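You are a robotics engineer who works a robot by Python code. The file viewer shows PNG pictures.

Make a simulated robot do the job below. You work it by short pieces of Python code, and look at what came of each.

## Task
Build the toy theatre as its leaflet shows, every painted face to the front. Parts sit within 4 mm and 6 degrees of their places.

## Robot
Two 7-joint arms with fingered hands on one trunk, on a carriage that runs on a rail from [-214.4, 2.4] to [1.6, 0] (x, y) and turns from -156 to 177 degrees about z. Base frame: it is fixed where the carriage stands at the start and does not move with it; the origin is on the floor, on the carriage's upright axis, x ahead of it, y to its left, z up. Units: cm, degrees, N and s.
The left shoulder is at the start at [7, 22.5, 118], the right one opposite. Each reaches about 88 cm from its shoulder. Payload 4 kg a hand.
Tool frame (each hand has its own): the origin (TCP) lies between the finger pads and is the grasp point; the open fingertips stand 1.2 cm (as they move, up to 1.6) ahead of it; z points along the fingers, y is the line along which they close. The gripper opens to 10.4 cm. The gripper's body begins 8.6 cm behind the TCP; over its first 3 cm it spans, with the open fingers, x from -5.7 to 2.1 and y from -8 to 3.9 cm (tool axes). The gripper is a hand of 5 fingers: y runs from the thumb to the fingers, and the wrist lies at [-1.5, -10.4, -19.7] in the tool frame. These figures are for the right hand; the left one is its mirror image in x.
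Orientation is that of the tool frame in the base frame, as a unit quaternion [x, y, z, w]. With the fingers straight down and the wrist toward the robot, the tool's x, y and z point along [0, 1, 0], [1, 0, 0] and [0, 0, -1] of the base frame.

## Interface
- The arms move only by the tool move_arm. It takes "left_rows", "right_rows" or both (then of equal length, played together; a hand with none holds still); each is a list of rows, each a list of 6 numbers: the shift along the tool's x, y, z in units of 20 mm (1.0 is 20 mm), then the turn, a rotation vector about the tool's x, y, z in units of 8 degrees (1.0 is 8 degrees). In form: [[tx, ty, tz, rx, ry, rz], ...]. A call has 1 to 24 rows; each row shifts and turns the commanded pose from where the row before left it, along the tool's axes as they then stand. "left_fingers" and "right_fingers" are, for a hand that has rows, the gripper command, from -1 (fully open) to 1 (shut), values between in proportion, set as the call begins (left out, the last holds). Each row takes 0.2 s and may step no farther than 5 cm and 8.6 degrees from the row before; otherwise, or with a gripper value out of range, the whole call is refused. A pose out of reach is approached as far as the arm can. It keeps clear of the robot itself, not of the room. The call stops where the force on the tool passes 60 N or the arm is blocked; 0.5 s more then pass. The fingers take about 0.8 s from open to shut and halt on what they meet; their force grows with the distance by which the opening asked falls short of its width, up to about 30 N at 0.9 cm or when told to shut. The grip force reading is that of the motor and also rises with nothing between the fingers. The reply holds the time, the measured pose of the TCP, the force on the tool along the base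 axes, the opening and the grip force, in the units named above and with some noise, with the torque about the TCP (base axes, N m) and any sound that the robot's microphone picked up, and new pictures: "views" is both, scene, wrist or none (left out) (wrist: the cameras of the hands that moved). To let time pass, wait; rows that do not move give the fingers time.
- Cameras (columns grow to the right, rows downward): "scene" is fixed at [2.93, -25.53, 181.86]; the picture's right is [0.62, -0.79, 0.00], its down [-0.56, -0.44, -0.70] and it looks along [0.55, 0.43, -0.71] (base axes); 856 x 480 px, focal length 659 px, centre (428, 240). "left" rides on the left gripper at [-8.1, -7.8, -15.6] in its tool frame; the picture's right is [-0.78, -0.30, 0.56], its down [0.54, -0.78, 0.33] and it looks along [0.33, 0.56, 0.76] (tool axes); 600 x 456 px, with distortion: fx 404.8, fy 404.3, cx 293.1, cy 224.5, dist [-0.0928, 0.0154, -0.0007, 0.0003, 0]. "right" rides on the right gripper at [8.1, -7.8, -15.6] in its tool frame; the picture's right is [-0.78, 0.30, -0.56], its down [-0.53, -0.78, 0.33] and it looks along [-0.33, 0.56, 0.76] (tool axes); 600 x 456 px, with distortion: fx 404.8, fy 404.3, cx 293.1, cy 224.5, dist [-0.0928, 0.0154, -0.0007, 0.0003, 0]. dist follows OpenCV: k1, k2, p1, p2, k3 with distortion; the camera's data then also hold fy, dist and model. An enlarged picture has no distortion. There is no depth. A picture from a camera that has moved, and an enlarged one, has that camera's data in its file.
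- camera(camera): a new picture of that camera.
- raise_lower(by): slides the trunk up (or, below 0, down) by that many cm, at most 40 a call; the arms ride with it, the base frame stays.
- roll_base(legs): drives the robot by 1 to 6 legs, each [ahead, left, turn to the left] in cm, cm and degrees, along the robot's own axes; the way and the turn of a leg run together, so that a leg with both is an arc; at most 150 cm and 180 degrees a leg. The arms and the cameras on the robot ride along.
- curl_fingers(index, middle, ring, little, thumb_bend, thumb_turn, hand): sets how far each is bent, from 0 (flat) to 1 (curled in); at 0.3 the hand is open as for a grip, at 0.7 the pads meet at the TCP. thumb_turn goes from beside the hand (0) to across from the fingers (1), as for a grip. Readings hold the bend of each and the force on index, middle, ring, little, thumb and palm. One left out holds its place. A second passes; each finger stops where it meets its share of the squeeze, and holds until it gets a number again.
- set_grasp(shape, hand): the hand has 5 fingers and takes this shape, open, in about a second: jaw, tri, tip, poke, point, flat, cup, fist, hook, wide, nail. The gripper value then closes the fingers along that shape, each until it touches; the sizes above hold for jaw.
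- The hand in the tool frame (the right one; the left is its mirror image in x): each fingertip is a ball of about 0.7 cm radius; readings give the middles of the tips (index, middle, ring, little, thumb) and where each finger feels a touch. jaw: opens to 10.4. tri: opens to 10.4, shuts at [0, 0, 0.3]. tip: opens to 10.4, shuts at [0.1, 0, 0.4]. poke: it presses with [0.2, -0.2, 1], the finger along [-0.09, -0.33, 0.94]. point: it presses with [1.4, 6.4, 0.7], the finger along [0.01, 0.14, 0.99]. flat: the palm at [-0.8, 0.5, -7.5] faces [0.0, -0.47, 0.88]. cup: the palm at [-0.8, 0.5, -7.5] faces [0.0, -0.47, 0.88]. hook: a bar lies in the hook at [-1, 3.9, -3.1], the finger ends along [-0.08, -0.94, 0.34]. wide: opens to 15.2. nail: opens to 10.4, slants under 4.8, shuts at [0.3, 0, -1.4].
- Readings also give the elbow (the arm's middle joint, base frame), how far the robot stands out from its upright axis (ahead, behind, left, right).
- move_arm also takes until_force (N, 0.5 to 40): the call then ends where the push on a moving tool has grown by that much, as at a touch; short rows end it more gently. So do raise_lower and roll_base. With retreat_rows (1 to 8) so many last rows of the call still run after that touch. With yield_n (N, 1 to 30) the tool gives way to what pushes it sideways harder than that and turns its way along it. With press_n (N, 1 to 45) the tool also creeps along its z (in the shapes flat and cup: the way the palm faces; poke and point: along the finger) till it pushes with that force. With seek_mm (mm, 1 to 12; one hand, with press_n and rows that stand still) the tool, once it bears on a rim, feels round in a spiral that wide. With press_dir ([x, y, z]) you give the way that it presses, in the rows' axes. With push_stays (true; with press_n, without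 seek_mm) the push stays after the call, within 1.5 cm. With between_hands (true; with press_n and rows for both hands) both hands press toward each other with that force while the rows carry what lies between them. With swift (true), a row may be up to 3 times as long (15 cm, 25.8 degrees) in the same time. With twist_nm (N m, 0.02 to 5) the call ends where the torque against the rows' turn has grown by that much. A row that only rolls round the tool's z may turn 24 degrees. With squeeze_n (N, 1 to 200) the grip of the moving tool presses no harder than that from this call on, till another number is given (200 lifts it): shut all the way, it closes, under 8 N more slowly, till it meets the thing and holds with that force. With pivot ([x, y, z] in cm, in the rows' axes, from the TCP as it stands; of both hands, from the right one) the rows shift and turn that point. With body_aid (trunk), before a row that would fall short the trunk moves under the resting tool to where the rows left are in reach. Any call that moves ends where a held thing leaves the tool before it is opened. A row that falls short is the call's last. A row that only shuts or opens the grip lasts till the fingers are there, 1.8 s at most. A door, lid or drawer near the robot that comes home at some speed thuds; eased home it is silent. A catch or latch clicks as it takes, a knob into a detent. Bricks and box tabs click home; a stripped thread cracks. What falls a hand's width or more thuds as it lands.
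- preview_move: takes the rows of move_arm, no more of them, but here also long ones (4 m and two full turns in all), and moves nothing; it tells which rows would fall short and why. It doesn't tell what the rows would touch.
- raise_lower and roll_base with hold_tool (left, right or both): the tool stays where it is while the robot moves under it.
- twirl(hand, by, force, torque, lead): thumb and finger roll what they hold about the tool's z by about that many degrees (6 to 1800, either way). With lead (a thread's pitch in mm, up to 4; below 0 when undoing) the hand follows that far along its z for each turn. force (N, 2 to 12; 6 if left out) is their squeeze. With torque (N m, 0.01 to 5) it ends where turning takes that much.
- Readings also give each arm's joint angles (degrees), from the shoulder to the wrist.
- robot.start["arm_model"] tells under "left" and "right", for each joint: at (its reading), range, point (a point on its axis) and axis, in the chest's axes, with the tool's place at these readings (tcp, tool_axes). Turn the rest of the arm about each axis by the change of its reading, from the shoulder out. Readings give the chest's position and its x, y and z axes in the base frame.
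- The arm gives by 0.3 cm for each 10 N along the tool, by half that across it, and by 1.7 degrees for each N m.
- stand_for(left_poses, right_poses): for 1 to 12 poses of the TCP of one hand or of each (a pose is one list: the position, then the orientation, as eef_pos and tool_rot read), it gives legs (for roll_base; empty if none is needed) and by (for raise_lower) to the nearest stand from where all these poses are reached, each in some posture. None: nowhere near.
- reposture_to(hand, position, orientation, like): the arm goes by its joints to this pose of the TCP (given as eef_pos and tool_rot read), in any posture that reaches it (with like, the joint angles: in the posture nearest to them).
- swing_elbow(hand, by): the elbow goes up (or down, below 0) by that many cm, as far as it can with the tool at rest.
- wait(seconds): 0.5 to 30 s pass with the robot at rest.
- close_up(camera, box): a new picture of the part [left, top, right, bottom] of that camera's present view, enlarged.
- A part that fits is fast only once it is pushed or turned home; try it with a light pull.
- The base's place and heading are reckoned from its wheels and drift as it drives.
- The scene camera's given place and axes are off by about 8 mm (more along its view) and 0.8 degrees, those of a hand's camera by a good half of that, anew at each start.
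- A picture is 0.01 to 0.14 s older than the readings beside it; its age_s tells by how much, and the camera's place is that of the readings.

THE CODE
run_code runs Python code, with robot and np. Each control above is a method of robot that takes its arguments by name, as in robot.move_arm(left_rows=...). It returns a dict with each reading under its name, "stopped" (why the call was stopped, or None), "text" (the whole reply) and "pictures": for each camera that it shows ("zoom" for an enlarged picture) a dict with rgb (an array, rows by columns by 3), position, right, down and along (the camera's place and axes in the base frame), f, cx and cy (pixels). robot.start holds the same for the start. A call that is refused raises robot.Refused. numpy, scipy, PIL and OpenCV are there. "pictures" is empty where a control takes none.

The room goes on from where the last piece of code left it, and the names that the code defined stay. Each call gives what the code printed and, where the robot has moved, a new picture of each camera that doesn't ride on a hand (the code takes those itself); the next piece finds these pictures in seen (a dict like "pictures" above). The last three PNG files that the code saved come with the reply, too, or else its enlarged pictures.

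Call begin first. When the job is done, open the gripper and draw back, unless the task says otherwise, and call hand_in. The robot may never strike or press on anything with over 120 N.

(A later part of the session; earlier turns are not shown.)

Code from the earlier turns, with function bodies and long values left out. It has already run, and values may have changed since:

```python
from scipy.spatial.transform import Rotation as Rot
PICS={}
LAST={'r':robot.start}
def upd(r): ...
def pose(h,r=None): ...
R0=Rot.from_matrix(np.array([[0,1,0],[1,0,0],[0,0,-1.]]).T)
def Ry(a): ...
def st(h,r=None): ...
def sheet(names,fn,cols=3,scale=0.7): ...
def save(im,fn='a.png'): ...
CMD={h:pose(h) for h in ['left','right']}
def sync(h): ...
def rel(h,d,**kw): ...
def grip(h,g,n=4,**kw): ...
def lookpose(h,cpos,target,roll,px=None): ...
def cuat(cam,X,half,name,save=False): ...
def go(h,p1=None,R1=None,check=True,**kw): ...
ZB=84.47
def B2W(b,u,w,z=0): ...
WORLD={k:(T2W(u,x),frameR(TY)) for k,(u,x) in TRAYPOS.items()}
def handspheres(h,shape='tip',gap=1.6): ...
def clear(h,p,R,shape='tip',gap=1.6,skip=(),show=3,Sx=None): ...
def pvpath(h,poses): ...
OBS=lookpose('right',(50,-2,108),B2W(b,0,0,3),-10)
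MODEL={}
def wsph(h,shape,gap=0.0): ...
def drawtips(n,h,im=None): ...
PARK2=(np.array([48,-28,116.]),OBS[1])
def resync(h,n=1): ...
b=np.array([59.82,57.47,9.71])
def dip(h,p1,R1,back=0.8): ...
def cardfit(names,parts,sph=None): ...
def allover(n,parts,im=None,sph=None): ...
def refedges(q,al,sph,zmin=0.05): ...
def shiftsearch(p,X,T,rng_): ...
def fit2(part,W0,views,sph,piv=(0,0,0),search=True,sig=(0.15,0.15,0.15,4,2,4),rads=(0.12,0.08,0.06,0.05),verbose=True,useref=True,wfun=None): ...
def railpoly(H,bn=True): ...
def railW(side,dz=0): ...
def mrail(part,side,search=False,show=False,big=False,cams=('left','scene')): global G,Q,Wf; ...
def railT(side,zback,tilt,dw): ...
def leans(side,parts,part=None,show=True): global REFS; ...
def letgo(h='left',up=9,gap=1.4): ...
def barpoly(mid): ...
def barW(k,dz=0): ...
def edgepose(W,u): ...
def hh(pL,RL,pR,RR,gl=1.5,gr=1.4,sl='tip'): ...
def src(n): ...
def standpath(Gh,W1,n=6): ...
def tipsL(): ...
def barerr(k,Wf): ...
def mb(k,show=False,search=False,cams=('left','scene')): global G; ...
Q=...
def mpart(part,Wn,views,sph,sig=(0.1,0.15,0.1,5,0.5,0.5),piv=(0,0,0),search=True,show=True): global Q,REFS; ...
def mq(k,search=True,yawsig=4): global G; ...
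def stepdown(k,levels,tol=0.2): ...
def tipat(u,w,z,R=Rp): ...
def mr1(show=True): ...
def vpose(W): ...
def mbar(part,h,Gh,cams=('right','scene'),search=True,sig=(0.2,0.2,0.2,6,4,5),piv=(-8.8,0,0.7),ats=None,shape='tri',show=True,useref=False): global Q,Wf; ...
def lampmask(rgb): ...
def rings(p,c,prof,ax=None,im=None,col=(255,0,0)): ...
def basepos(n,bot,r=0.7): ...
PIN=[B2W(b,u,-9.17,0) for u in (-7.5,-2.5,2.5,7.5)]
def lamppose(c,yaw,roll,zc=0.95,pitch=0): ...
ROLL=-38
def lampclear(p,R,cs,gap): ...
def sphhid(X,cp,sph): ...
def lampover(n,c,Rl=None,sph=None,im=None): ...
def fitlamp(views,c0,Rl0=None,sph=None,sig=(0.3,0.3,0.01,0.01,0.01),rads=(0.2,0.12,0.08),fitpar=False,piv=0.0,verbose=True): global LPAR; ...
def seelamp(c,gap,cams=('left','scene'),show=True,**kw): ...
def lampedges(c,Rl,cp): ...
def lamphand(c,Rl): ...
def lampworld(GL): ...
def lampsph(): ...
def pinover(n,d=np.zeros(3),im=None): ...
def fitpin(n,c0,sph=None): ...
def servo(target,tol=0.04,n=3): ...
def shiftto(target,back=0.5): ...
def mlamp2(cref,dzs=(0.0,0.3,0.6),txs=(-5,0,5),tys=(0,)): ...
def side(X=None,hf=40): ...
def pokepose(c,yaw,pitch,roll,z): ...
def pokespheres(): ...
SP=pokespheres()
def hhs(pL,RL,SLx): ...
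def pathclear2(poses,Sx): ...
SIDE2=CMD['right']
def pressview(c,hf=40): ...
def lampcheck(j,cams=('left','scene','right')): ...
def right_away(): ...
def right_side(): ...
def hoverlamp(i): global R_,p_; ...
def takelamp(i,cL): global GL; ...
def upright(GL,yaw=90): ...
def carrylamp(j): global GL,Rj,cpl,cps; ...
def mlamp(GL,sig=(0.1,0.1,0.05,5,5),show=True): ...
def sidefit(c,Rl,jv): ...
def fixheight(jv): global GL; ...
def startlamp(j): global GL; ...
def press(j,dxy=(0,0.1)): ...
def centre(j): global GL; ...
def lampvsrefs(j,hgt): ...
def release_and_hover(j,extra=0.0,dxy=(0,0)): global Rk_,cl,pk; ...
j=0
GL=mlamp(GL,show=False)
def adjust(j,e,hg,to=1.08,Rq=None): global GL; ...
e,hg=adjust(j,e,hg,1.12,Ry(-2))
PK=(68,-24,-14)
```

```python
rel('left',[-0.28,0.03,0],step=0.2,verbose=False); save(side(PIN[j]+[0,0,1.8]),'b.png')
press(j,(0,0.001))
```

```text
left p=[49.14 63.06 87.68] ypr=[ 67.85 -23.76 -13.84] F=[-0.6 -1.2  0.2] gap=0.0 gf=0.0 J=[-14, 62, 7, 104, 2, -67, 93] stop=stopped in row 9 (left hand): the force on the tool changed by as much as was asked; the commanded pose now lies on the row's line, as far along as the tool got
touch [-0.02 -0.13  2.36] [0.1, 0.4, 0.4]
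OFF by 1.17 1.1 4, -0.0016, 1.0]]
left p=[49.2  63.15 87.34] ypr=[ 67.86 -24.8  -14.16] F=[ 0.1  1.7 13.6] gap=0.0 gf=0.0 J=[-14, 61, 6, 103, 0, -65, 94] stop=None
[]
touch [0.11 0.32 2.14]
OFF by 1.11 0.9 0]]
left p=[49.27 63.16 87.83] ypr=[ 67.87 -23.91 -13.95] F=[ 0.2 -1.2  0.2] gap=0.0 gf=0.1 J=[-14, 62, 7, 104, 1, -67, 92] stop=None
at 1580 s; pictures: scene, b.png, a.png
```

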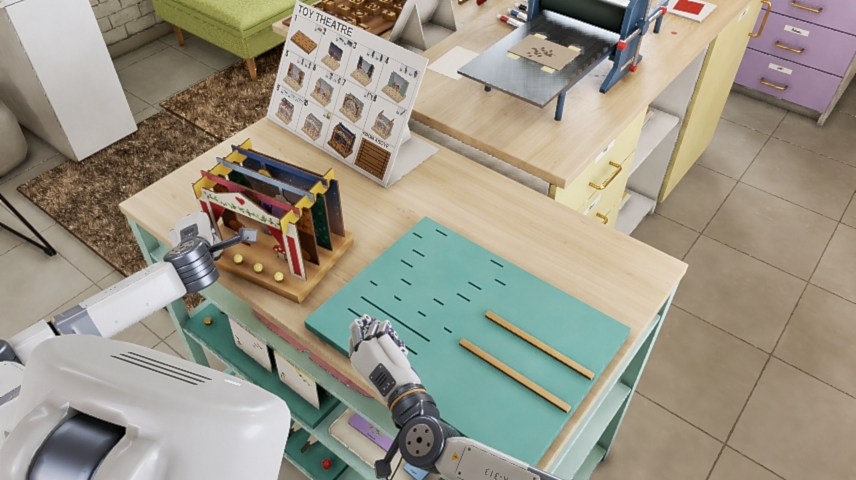

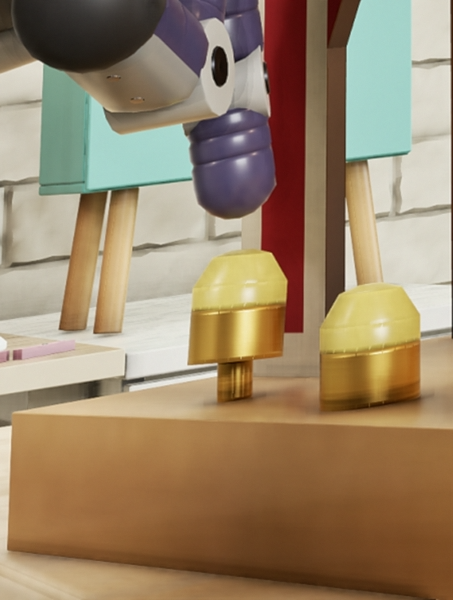

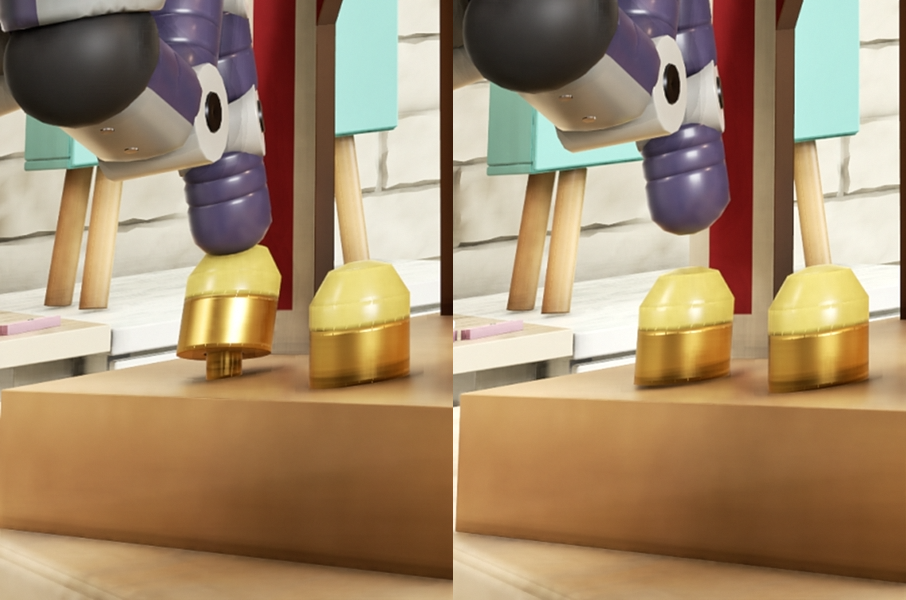

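```python
print([l for l in LAST['r']['text'].split('\n') if 'heard' in l])
def lampside(j):
    cuat('right',PIN[j]+[0,0,1],30,'vright'); c_,R_l=fitlamp(['vright'],PIN[j],sig=(0.3,0.3,0.3,5,5),rads=(0.25,0.15,0.08,0.05)); return np.ascontiguousarray(np.rot90(lampover('vright',c_,R_l)))
ims=[lampside(0),lampside(1)]
p,R=pose('left'); sphP=np.c_[R.apply(SP[:,:3])+p,SP[:,3]]; cuat('left',PIN[0]+[0,0,1.5],70,'vleft')
c_,R_l=fitlamp(['vleft'],PIN[0],sph=sphP,sig=(0.2,0.2,0.05,4,4)); print('tip',p+R.apply(LAST['r']['left_fingertips'][0])-c_)
save(np.concatenate(ims,1),'a.png'); save(lampover('vleft',c_,R_l,sphP),'b.png')
```

```text
[]
lamp fit [0.03 0.17 0.06 1.83 2.4 ] ['r 79:0.07'] 
lamp fit [ 0.   -0.01  0.04  1.11 -0.31] ['r 80:0.06'] 
lamp fit [0.01 0.07 0.01 0.09 3.53] ['l 60:0.06'] 
tip [ 0.07 -0.31  3.23]
at 1580 s; pictures: a.png, b.png
```

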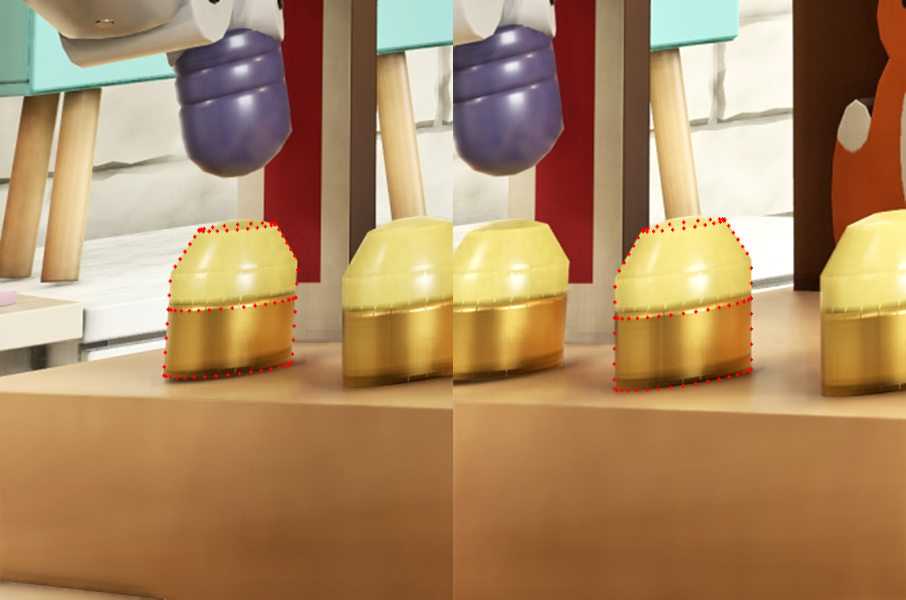

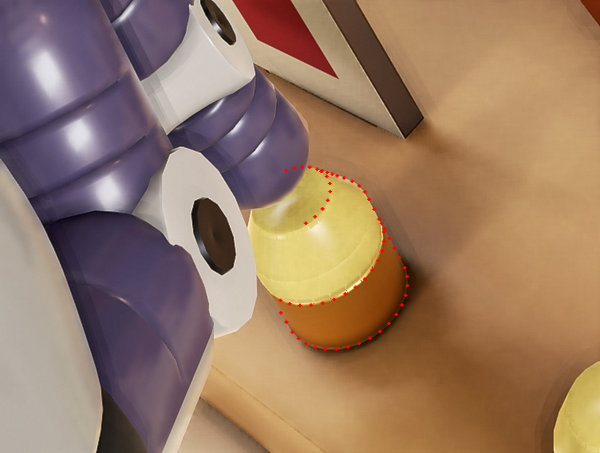

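```python
rel('left',[-0.25,0.0,0],step=0.2,verbose=False)
r=rel('left',[0,0,-1.2],step=0.12,until_force=2,verbose=False); print([l for l in r['text'].split('\n') if 'heard' in l])
r=rel('left',[0,0,-1.1],step=0.1,until_force=15); print([l for l in r['text'].split('\n') if 'heard' in l]); im0=side(PIN[j]+[0,0,1.5],30)
p,R=pose('left'); t=LAST['r']['left_touch'][0]; print('touch',None if t is None else p+R.apply(t)-PIN[j])
r=rel('left',[0,0,2.2],step=0.4,verbose=False); print([l for l in r['text'].split('\n') if 'heard' in l]); sync('left')
im1=lampside(0); save(np.concatenate([im0,im1],1),'a.png')
p,R=pose('left'); sphP=np.c_[R.apply(SP[:,:3])+p,SP[:,3]]; cuat('left',PIN[0]+[0,0,1.5],70,'vleft')
c_,R_l=fitlamp(['vleft'],PIN[0],sph=sphP,sig=(0.2,0.2,0.05,4,4)); save(lampover('vleft',c_,R_l,sphP),'b.png')
```

```text
left p=[49.04 63.15 87.05] ypr=[ 67.87 -23.91 -13.95] F=[ 0.1 -0.1  1.8] gap=0.0 gf=0.1 J=[-14, 61, 7, 103, 0, -66, 93] stop=stopped in row 10 (left hand): the force on the tool changed by as much as was asked; the commanded pose now lies on the row's line, as far along as the tool got
[]
OFF by 1.0 0.7 [-0.0017, -0.0018, 1.0]]
left p=[48.94 63.15 86.95] ypr=[ 67.99 -24.54 -14.22] F=[-2.7 -0.3 14.1] gap=0.0 gf=0.1 J=[-14, 60, 7, 103, -1, -65, 93] stop=None
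[]
touch [-0.03  0.29  1.78]
OFF by 0.9 0.7 0]]
left p=[49.05 63.22 88.26] ypr=[ 67.85 -24.01 -13.81] F=[-0.3 -0.1 -0.4] gap=0.0 gf=0.2 J=[-14, 61, 9, 104, 2, -67, 91] stop=None
[]
lamp fit [ 0.07  0.05  0.09  0.95 -0.14] ['r 79:0.07'] 
lamp fit [ 0.03  0.03 -0.04  0.48  0.24] ['l 78:0.08']
at 1588 s; pictures: scene, a.png, b.png
```

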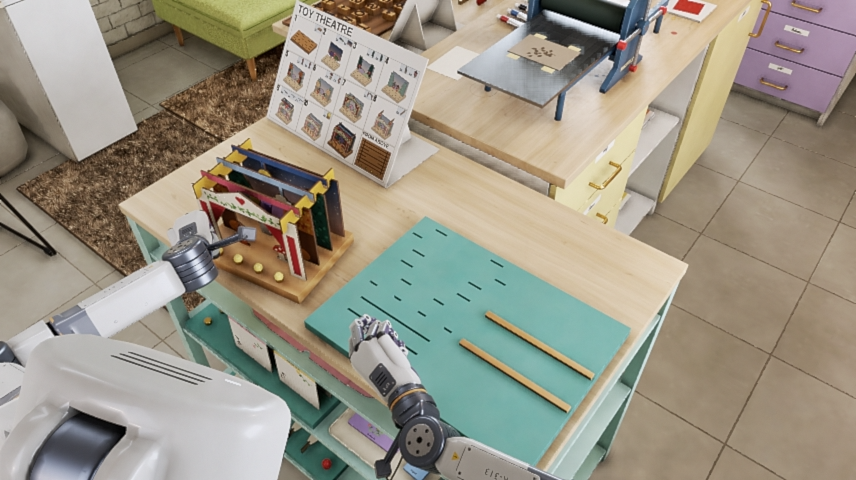

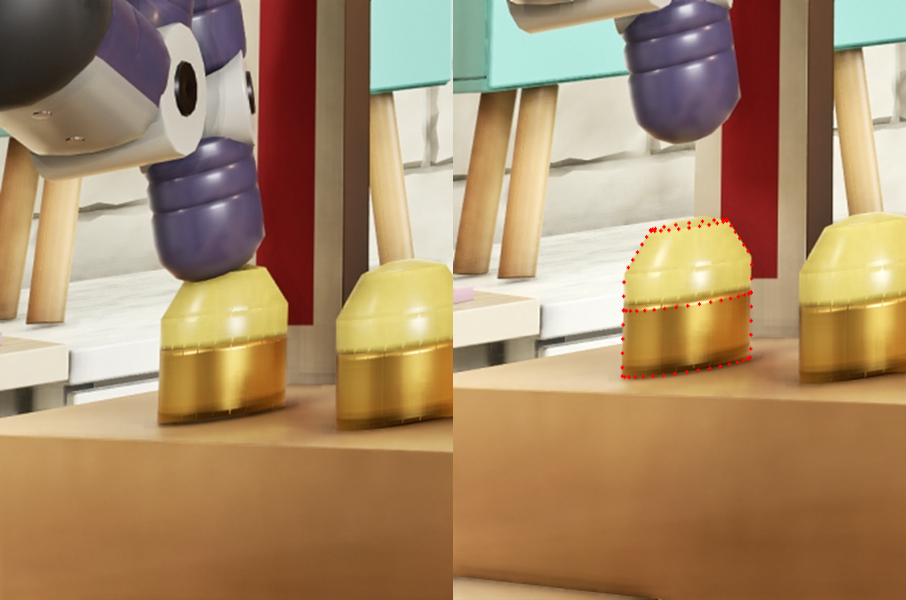

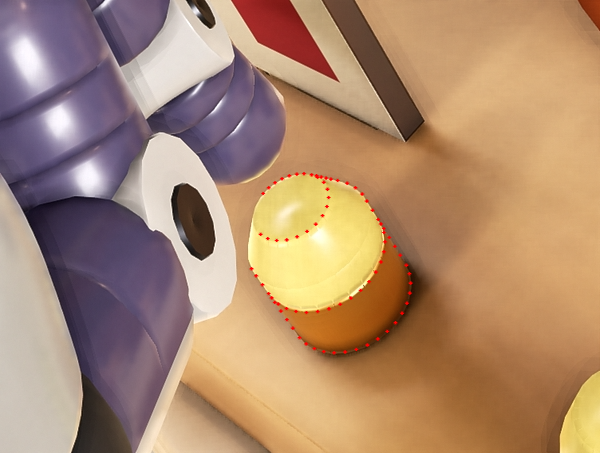

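```python
rel('left',[0,0,1.2],step=0.5,verbose=False); rel('left',[-4.0,-0.5,2.0],step=1,verbose=False); resync('left')
p_,R_=lamppose(PIN[0]+[0.08,0.08,0],92,ROLL,1.15); Sx=handspheres('left','tip',2.7)
w1=(p_+[-3.0,0,5],R_); w2=(p_+[0,0,3],R_)
go('left',*w1,step=1,astep=4,verbose=False); upd(robot.set_grasp(shape='tip',hand='left')); grip('left',2.7,6,squeeze_n=5); resync('left')
print(pathclear2([w2,(p_,R_)],Sx),lampclear(p_,R_,PIN[1:2],2.7))
go('left',*w2,step=0.8,verbose=False); resync('left'); r=go('left',p_+[0,0,0.6],R_,step=0.3,until_force=2)
ns,sph=seelamp(PIN[0],2.7,('left',)); cL,_=fitlamp(['vleft'],PIN[0],sph=sph,rads=(0.3,0.15,0.08)); save(drawtips('vleft','left',lampover('vleft',cL,sph=sph)),'b.png')
pp,RR=pose('left'); print('lamp in tool',RR.inv().apply(cL+[0,0,1.75]-pp))
```

```text
resync left [-0.   -0.01 -0.23] 0.11
((1.08, 'pros', [0.0, 2.0, 0.4]), 26.0) [1.1]
left p=[49.54 63.39 86.55] ypr=[ 92.14  -0.23 -37.96] F=[-0.1  0.  -0.5] gap=2.48 gf=0.2 J=[-10, 50, 18, 101, 12, -67, 106] stop=None
lamp fit [ 0.12 -0.1  -0.    0.    0.  ] ['l 63:0.06'] 
lamp in tool [ 0.14 -0.18  0.31]
at 1601 s; pictures: scene, b.png
```

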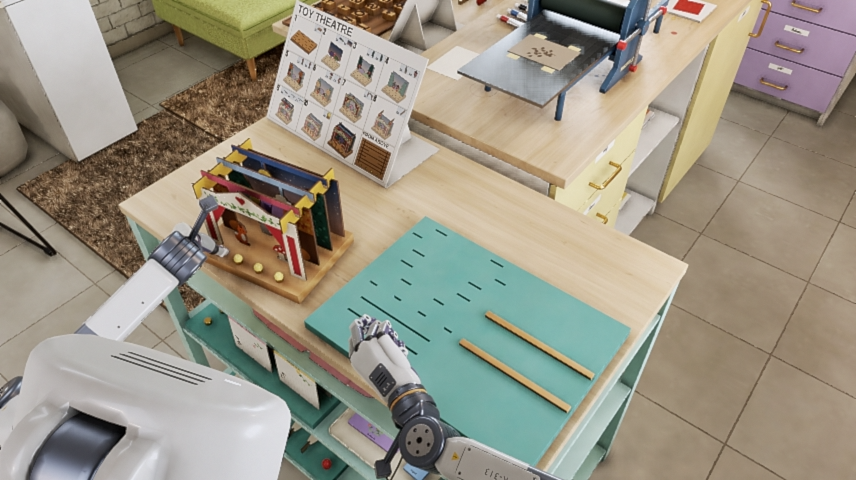

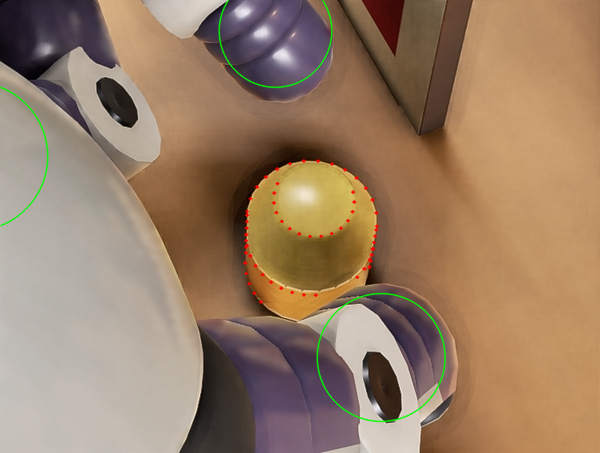

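```python
r=rel('left',[-0.05,-0.08,-0.55],step=0.15,until_force=1.8); print(LAST['r']['left_finger forces'])
if r['stopped']: rel('left',[0,0,0.06],verbose=False)
grip('left',0,8,squeeze_n=4); upd(robot.wait(seconds=0.5)); print(st('left')[:100],LAST['r']['left_finger forces']); ims=[side(PIN[0]+[0,0,1.2],30)]
for i_ in range(5):
    rel('left',[0,0,0.1],step=0.1,verbose=False); upd(robot.wait(seconds=0.5)); print(st('left')[:100],LAST['r']['left_finger forces'])
    if LAST['r']['left_contact_force'][2]<-1.3: break
ims.append(side(PIN[0]+[0,0,1.2],30))
grip('left',2.7,6); r=rel('left',[0,0,3],step=0.5,until_force=2); ims.append(lampside(0))
save(np.concatenate(ims,1),'a.png')
```

```text
left p=[49.42 63.29 86.06] ypr=[ 92.14  -0.23 -37.96] F=[ 0.1 -0.1  0.2] gap=2.48 gf=0.2 J=[-11, 49, 18, 100, 11, -67, 106] stop=None
[0.1, 0.1, 0.0, 0.0, 0.0, 0.0]
left p=[49.42 63.33 86.05] ypr=[ 92.14  -0.23 -37.96] F=[-0.5  1.7 -0.1] gap=0.92 gf=4.5 J=[-11, 49, [5.4, 0.0, 0.1, 0.0, 3.5, 0.1]
left p=[49.3  63.31 86.39] ypr=[ 92.14  -0.23 -38.07] F=[-0.5  2.6 -0.3] gap=0.97 gf=4.0 J=[-11, 49, [3.6, 0.0, 0.0, 0.1, 1.7, 0.0]
left p=[49.3  63.42 86.37] ypr=[ 92.14  -0.23 -38.07] F=[0.2 2.6 0.2] gap=1.07 gf=2.9 J=[-11, 49, 19 [2.8, 0.1, 0.1, 0.0, 1.6, 0.0]
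left p=[49.27 63.31 86.42] ypr=[ 92.14  -0.23 -38.07] F=[-0.9  2.2  1. ] gap=0.94 gf=3.8 J=[-11, 49, [3.7, 0.1, 0.0, 0.0, 1.5, 0.0]
left p=[49.28 63.41 86.61] ypr=[ 92.14  -0.23 -38.07] F=[-1.1  3.2 -1.1] gap=0.84 gf=4.1 J=[-10, 49, [2.6, 0.0, 0.0, 0.0, 0.7, 0.0]
left p=[49.29 63.36 86.63] ypr=[ 92.14  -0.23 -38.07] F=[0.1 2.  0.4] gap=0.83 gf=3.8 J=[-11, 49, 19 [3.2, 0.0, 0.1, 0.0, 1.3, 0.1]
left p=[49.42 63.25 89.74] ypr=[ 92.14  -0.23 -38.07] F=[-1.4 -0.4 -0.6] gap=2.59 gf=0.1 J=[-11, 52, 21, 104, 14, -71, 105] stop=None
lamp fit [ 0.08  0.08  0.1   1.84 -0.3 ] ['r 81:0.07']
at 1615 s; pictures: scene, a.png
```

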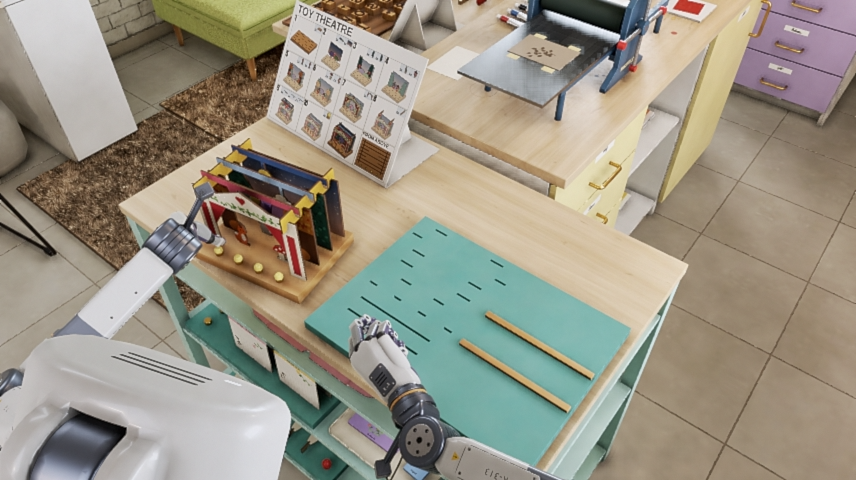

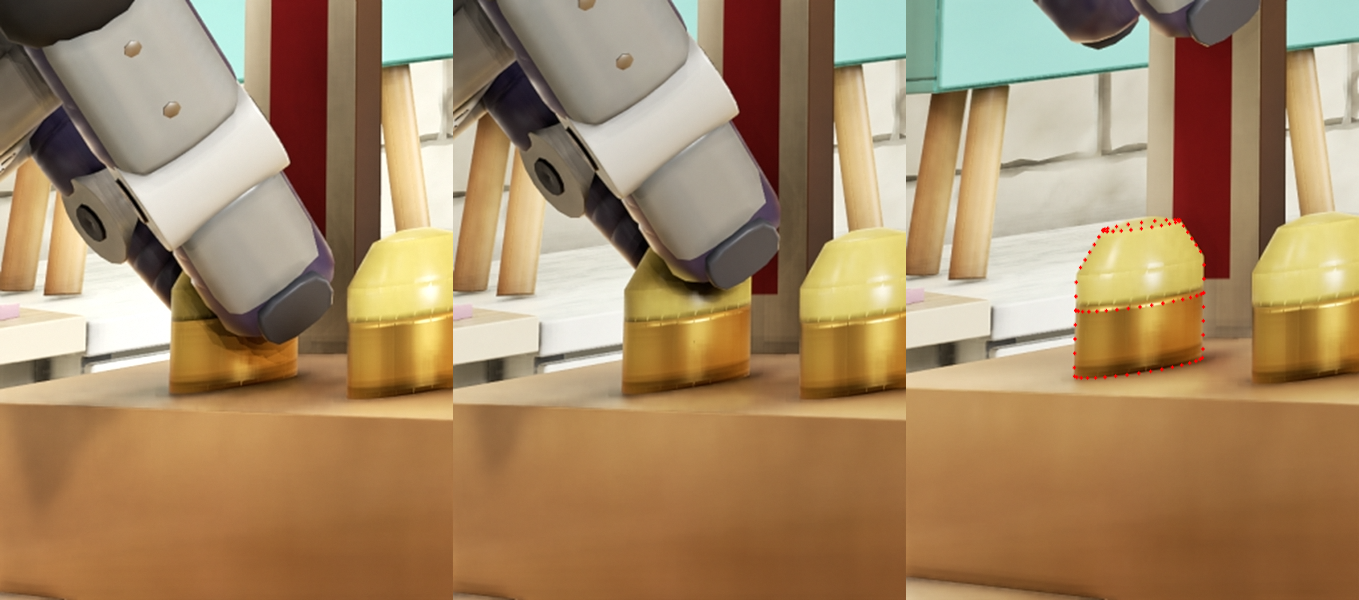

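```python
rel('left',[-5,0,3],step=1,verbose=False); resync('left')
ctr=B2W(b,0,-2,8)
pv_,Rv=lookpose('left',(26,56,112),ctr,0,(400,170)); Sx=handspheres('left','tip',2.7)
print(pv_,(Rv*R0.inv()).as_euler('ZYX',degrees=True),clear('left',pv_,Rv,Sx=Sx,show=1))
for roll in (0,-30,-60,30):
    pv_,Rv=lookpose('left',(24,52,110),ctr,roll,(400,170)); print(roll,pv_.round(1),pvpath('left',[(pv_,Rv)])[:120],pathclear2([(pv_,Rv)],Sx))
```

```text
resync left [-0.02 -0.15  0.19] 0.28
[ 40.12  63.35 101.61] [ -4.52 -24.27   2.71] ([(7.41, 'rail1', [0.0, 2.0, 0.4])], 99.7)
0 [ 37.9  61.  100.7] every row is in reach ((5.86, 'rail1', [-0.3, 3.1, -0.9]), 28.7)
-30 [36.7 59.2 97.9] every row is in reach ((6.12, 'pros', [0.0, 2.0, 0.4]), 28.7)
-60 [36.3 56.1 96.1] every row is in reach ((6.12, 'pros', [0.0, 2.0, 0.4]), 28.7)
30 [ 39.6  61.  103.9] every row is in reach ((5.12, 'rail1', [-0.3, 3.1, -0.9]), 27.3)
at 1618 s; pictures: scene
```

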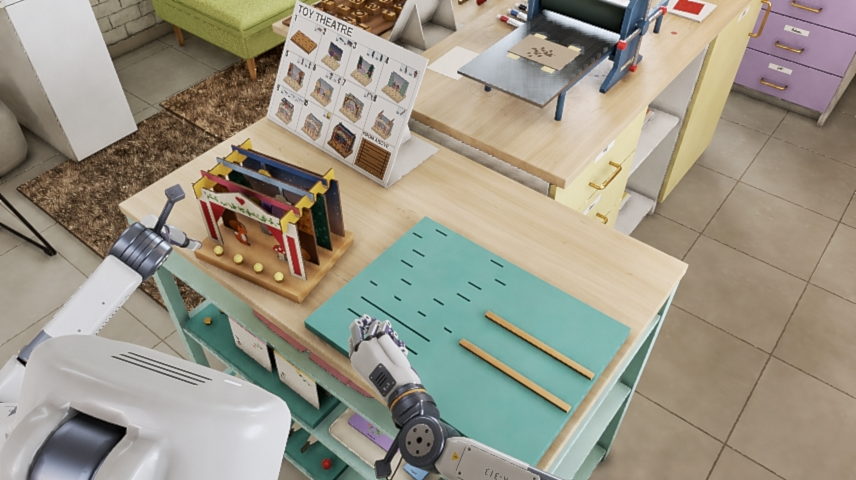

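```python
pv_,Rv=lookpose('left',(24,52,104),ctr,0,(440,190)); print(pv_,pathclear2([(pv_,Rv)],Sx),pvpath('left',[(pv_,Rv)]))
go('left',pv_,Rv,step=1.5,astep=5); resync('left')
cuat('left',B2W(b,0,-4,8),190,'F1'); cuat('scene',B2W(b,0,-2,7),95,'F2')
z=robot.close_up(camera='scene',box=[322,115,398,182])['pictures']['zoom']
save(PICS['F1']['rgb'],'a.png'); save(PICS['F2']['rgb'],'b.png'); save(z['rgb'],'c.png')
```

```text
[39.15 61.93 98.22] ((5.83, 'rail1', [-0.3, 3.1, -0.9]), 28.2) every row is in reach
left p=[38.99 62.   98.24] ypr=[  7.11 -42.7    0.97] F=[-0.6 -0.4  0.5] gap=2.59 gf=0.1 J=[-51, 43, 60, 109, 103, -23, -41] stop=None
at 1623 s; pictures: scene, a.png, b.png, c.png
```

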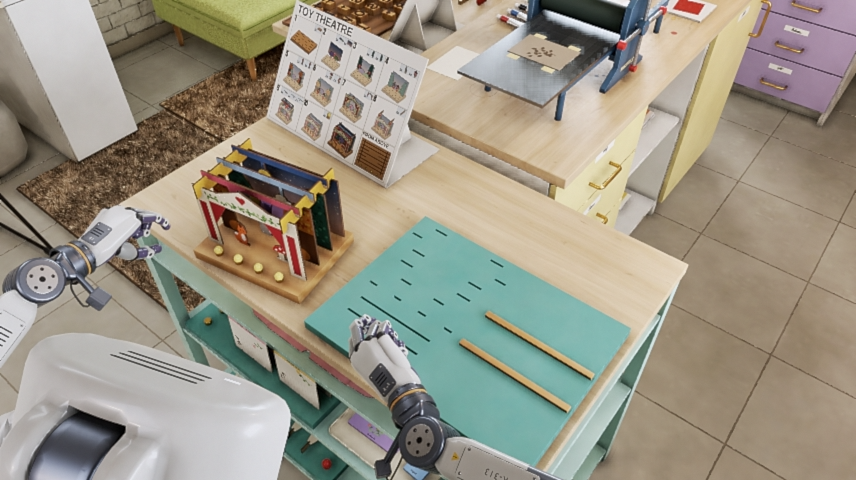

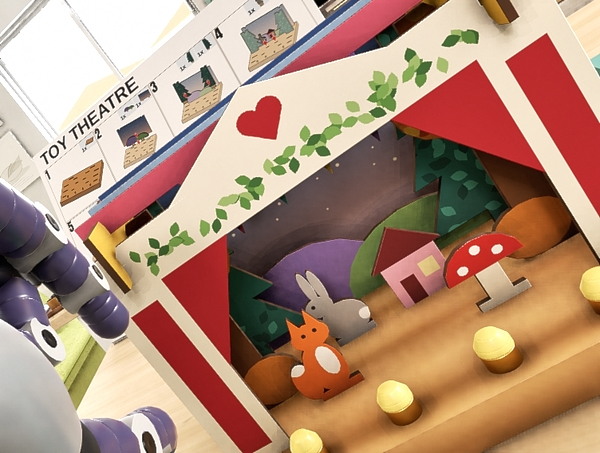

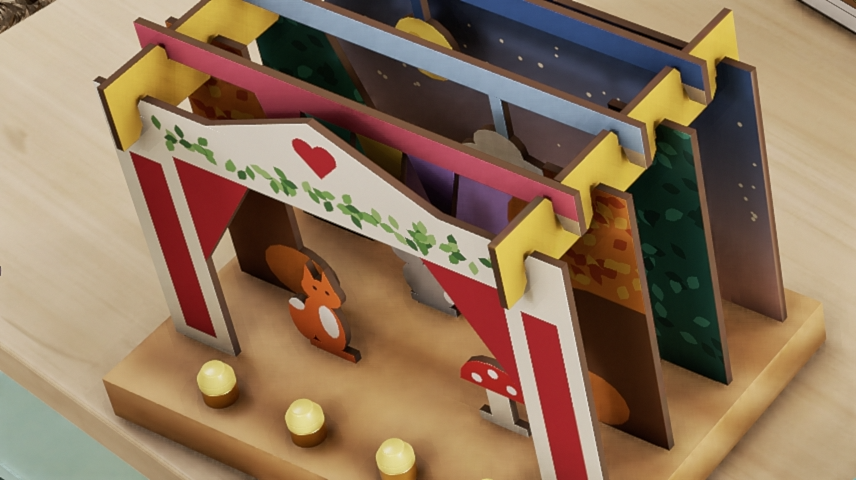

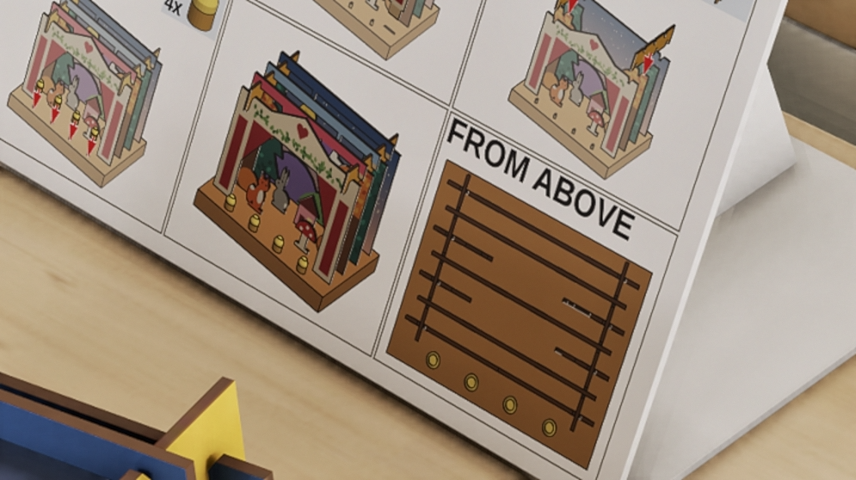

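```python
go('right',SIDE2[0]+[1,-8,8],SIDE2[1],step=2.5,verbose=False); print(pvpath('right',[OBS])); go('right',*OBS,verbose=False); resync('right')
WORLD['rail1']=railW(-1)
cuat('left',B2W(b,0,-3,9),260,'F1'); cuat('scene',B2W(b,0,-1,8.5),105,'F2'); cuat('right',B2W(b,6,0,9),130,'F3')
sph=np.r_[wsph('left','tip',2.6),wsph('right','tri',4.4)]
_,Q0=fit2(None,WORLD['pros'],['F1','F2','F3'],sph,search=False,verbose=False) if False else (None,None)
for part in ['rail1','rail2','moon','cloud','bunt']:
    Wn={'rail1':railW(-1),'rail2':railW(1)}.get(part) or barW(part)
    mpart(part,Wn,['F1','F2','F3'],sph,sig=(0.15,0.15,0.15,4,1,1),search=False,show=False)
sheet([allover(q,[kk for kk in WORLD if kk in MODEL or kk[:-1] in MODEL],sph=sph) for q in Q],'a.png',2,1)
```

```text
every row is in reach
fit d [-0.01  0.05 -0.04  0.96  0.02  0.19] ['l 47:0.11 571:0.21', 's 159:0.13 2218:0.23', 'r 100:0.29 1576:0.32']
rail1 d(u,w,z) [-0.05 -0.01 -0.04] rot about(u,w,z) [-0.   1.   0.2]
fit d [ 0.01  0.03 -0.05  0.36 -0.17  0.06] ['l 64:0.19 554:0.21', 's 230:0.15 2149:0.21', 'r 238:0.28 1419:0.23']
rail2 d(u,w,z) [-0.03  0.01 -0.05] rot about(u,w,z) [0.2 0.4 0.1]
fit d [-0.04 -0.01 -0.03 -0.09  0.05 -0.09] ['l 94:0.10 523:0.20', 's 355:0.10 2024:0.22', 'r 214:0.64 1442:0.25']
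moon d(u,w,z) [-0.04 -0.01 -0.03] rot about(u,w,z) [-0.1  0.  -0.1]
fit d [ 0.04  0.03  0.   -0.62 -0.    0.  ] ['l 103:0.12 513:0.21', 's 413:0.11 1963:0.21', 'r 220:0.14 1421:0.28']
cloud d(u,w,z) [0.04 0.03 0.  ] rot about(u,w,z) [-0.6 -0.   0. ]
fit d [ 0.02  0.   -0.02 -0.53  0.07 -0.2 ] ['l 141:0.10 482:0.18', 's 340:0.11 2036:0.22', 'r 181:0.16 1454:0.25']
bunt d(u,w,z) [ 0.02  0.   -0.02] rot about(u,w,z) [-0.5  0.1 -0.2]
at 1627 s; pictures: scene, a.png
```

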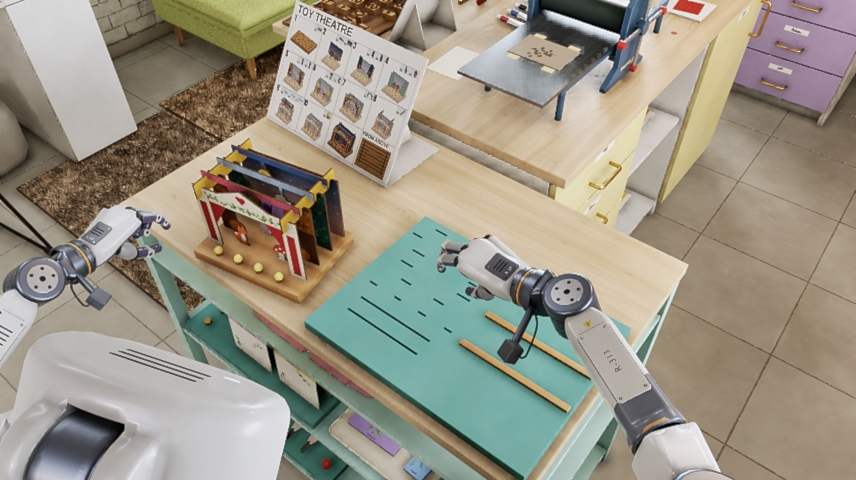

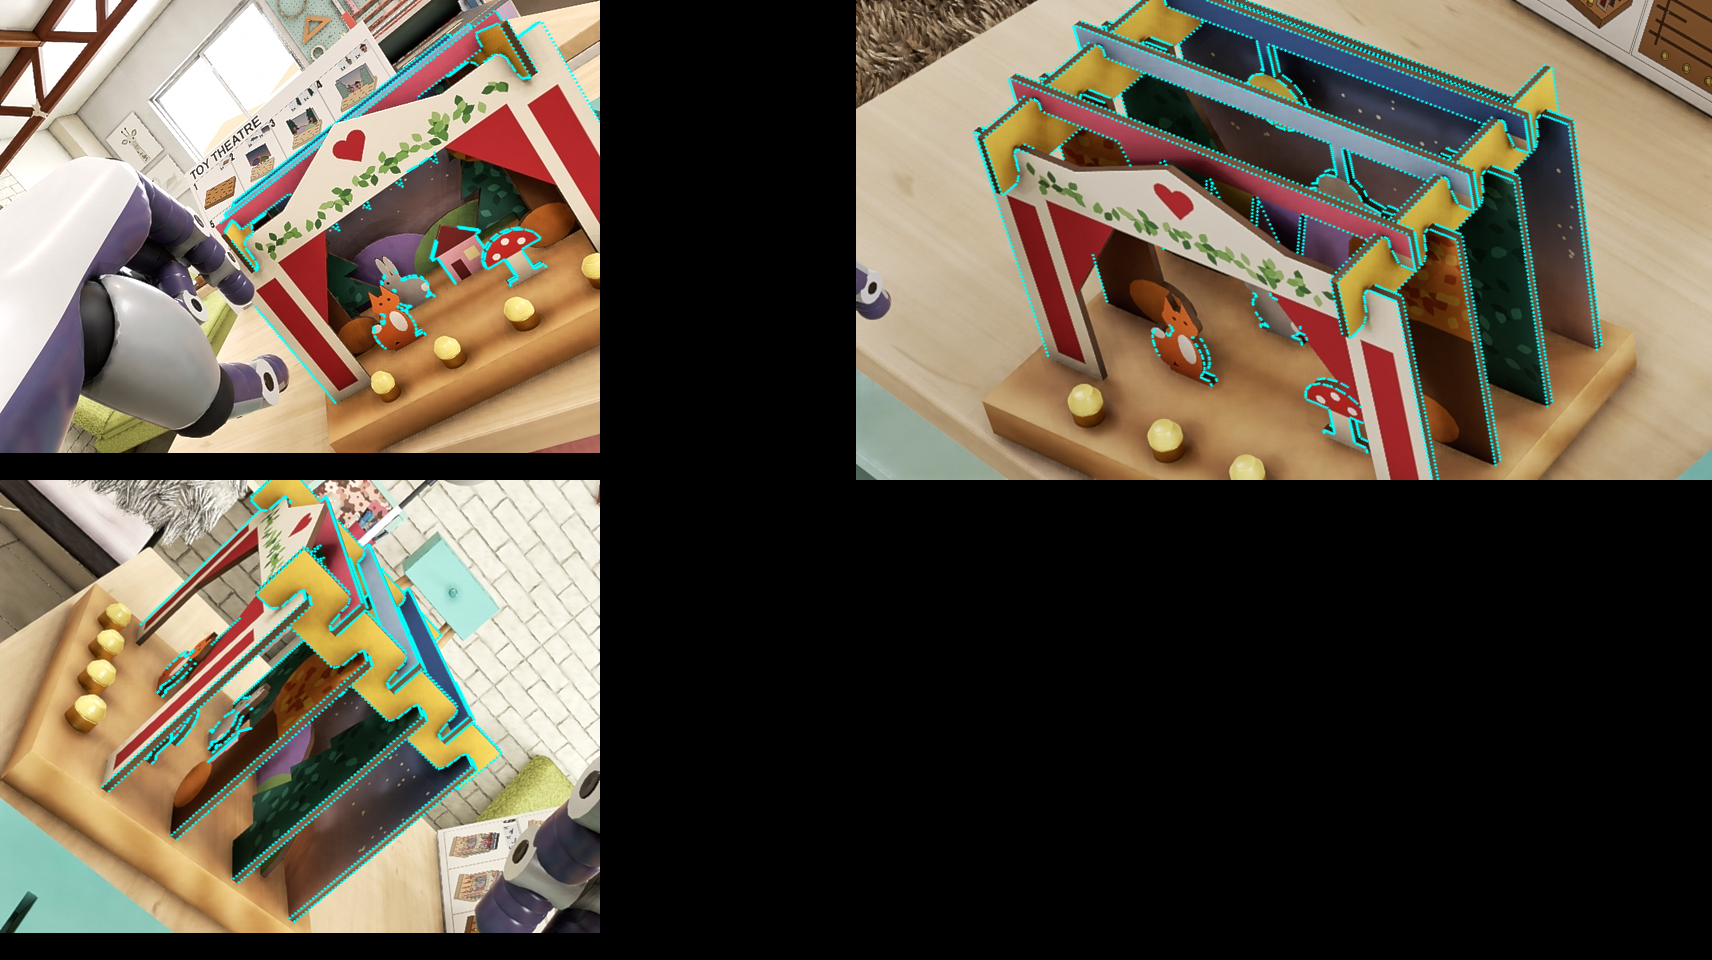

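```python
for j in range(4):
    cuat('scene',PIN[j]+[0,0,1],18,'vscene'); cuat('right',PIN[j]+[0,0,1],30,'vright'); print('lamp',j,end=' ')
    fitlamp(['vscene'],PIN[j],sig=(0.2,0.2,0.02,4,4),rads=(0.2,0.1,0.06))
rel('left',[-4,-2,8],step=1.5,verbose=False)
go('right',PARK2[0]+[4,16,-2],PARK2[1],verbose=False); go('right',*PARK2,verbose=False)
upd(robot.set_grasp(shape='jaw',hand='left')); upd(robot.set_grasp(shape='jaw',hand='right'))
r=upd(robot.move_arm(left_rows=[[0]*6]*5,right_rows=[[0]*6]*5,left_fingers=-1,right_fingers=-1))
upd(robot.wait(seconds=3)); print(st('left')); print(st('right'))
cuat('scene',B2W(b,0,-2,7),125,'F2'); save(PICS['F2']['rgb'],'a.png')
```

```text
lamp 0 lamp fit [ 0.03 -0.01 -0.    0.72  0.28] ['s 86:0.06'] 
lamp 1 lamp fit [ 0.03 -0.01 -0.   -0.18  0.27] ['s 85:0.06'] 
lamp 2 lamp fit [ 0.03 -0.01 -0.    0.09  0.07] ['s 86:0.05'] 
lamp 3 lamp fit [ 0.05  0.   -0.   -0.08 -0.65] ['s 85:0.05'] 
left p=[ 35.22  60.14 106.22] ypr=[  7.08 -42.51   0.81] F=[-0.1  0.2  0.1] gap=10.36 gf=0.1 J=[-46, 38, 75, 119, 92, -41, -24] stop=None
right p=[ 47.83 -28.01 116.22] ypr=[ 95.88 -36.81 -14.68] F=[ 0.1  0.4 -0.5] gap=10.41 gf=0.0 J=[97, 78, -86, 95, -18, 71, 95] stop=None
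at 1639 s; pictures: scene, a.png
```

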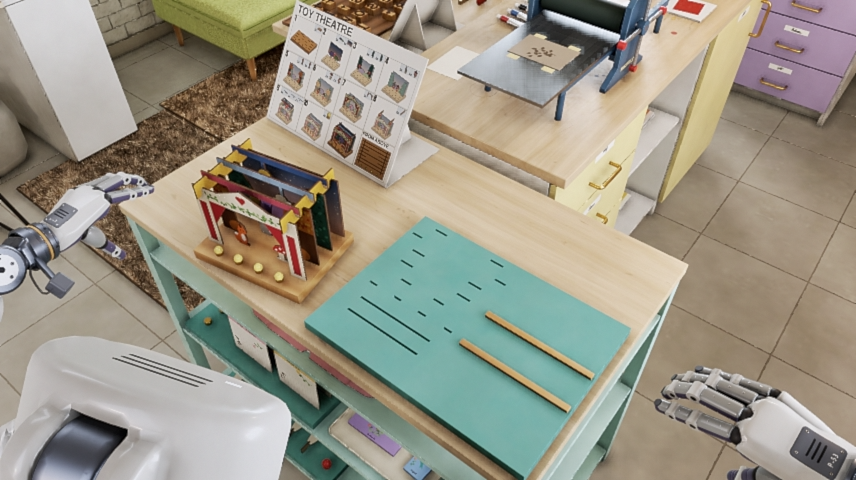

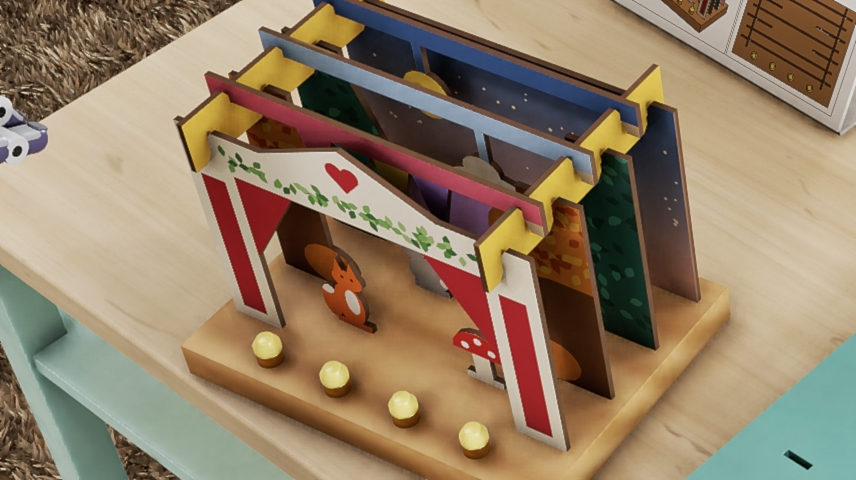

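Request:
hand_in()

```text
Handed in.
```

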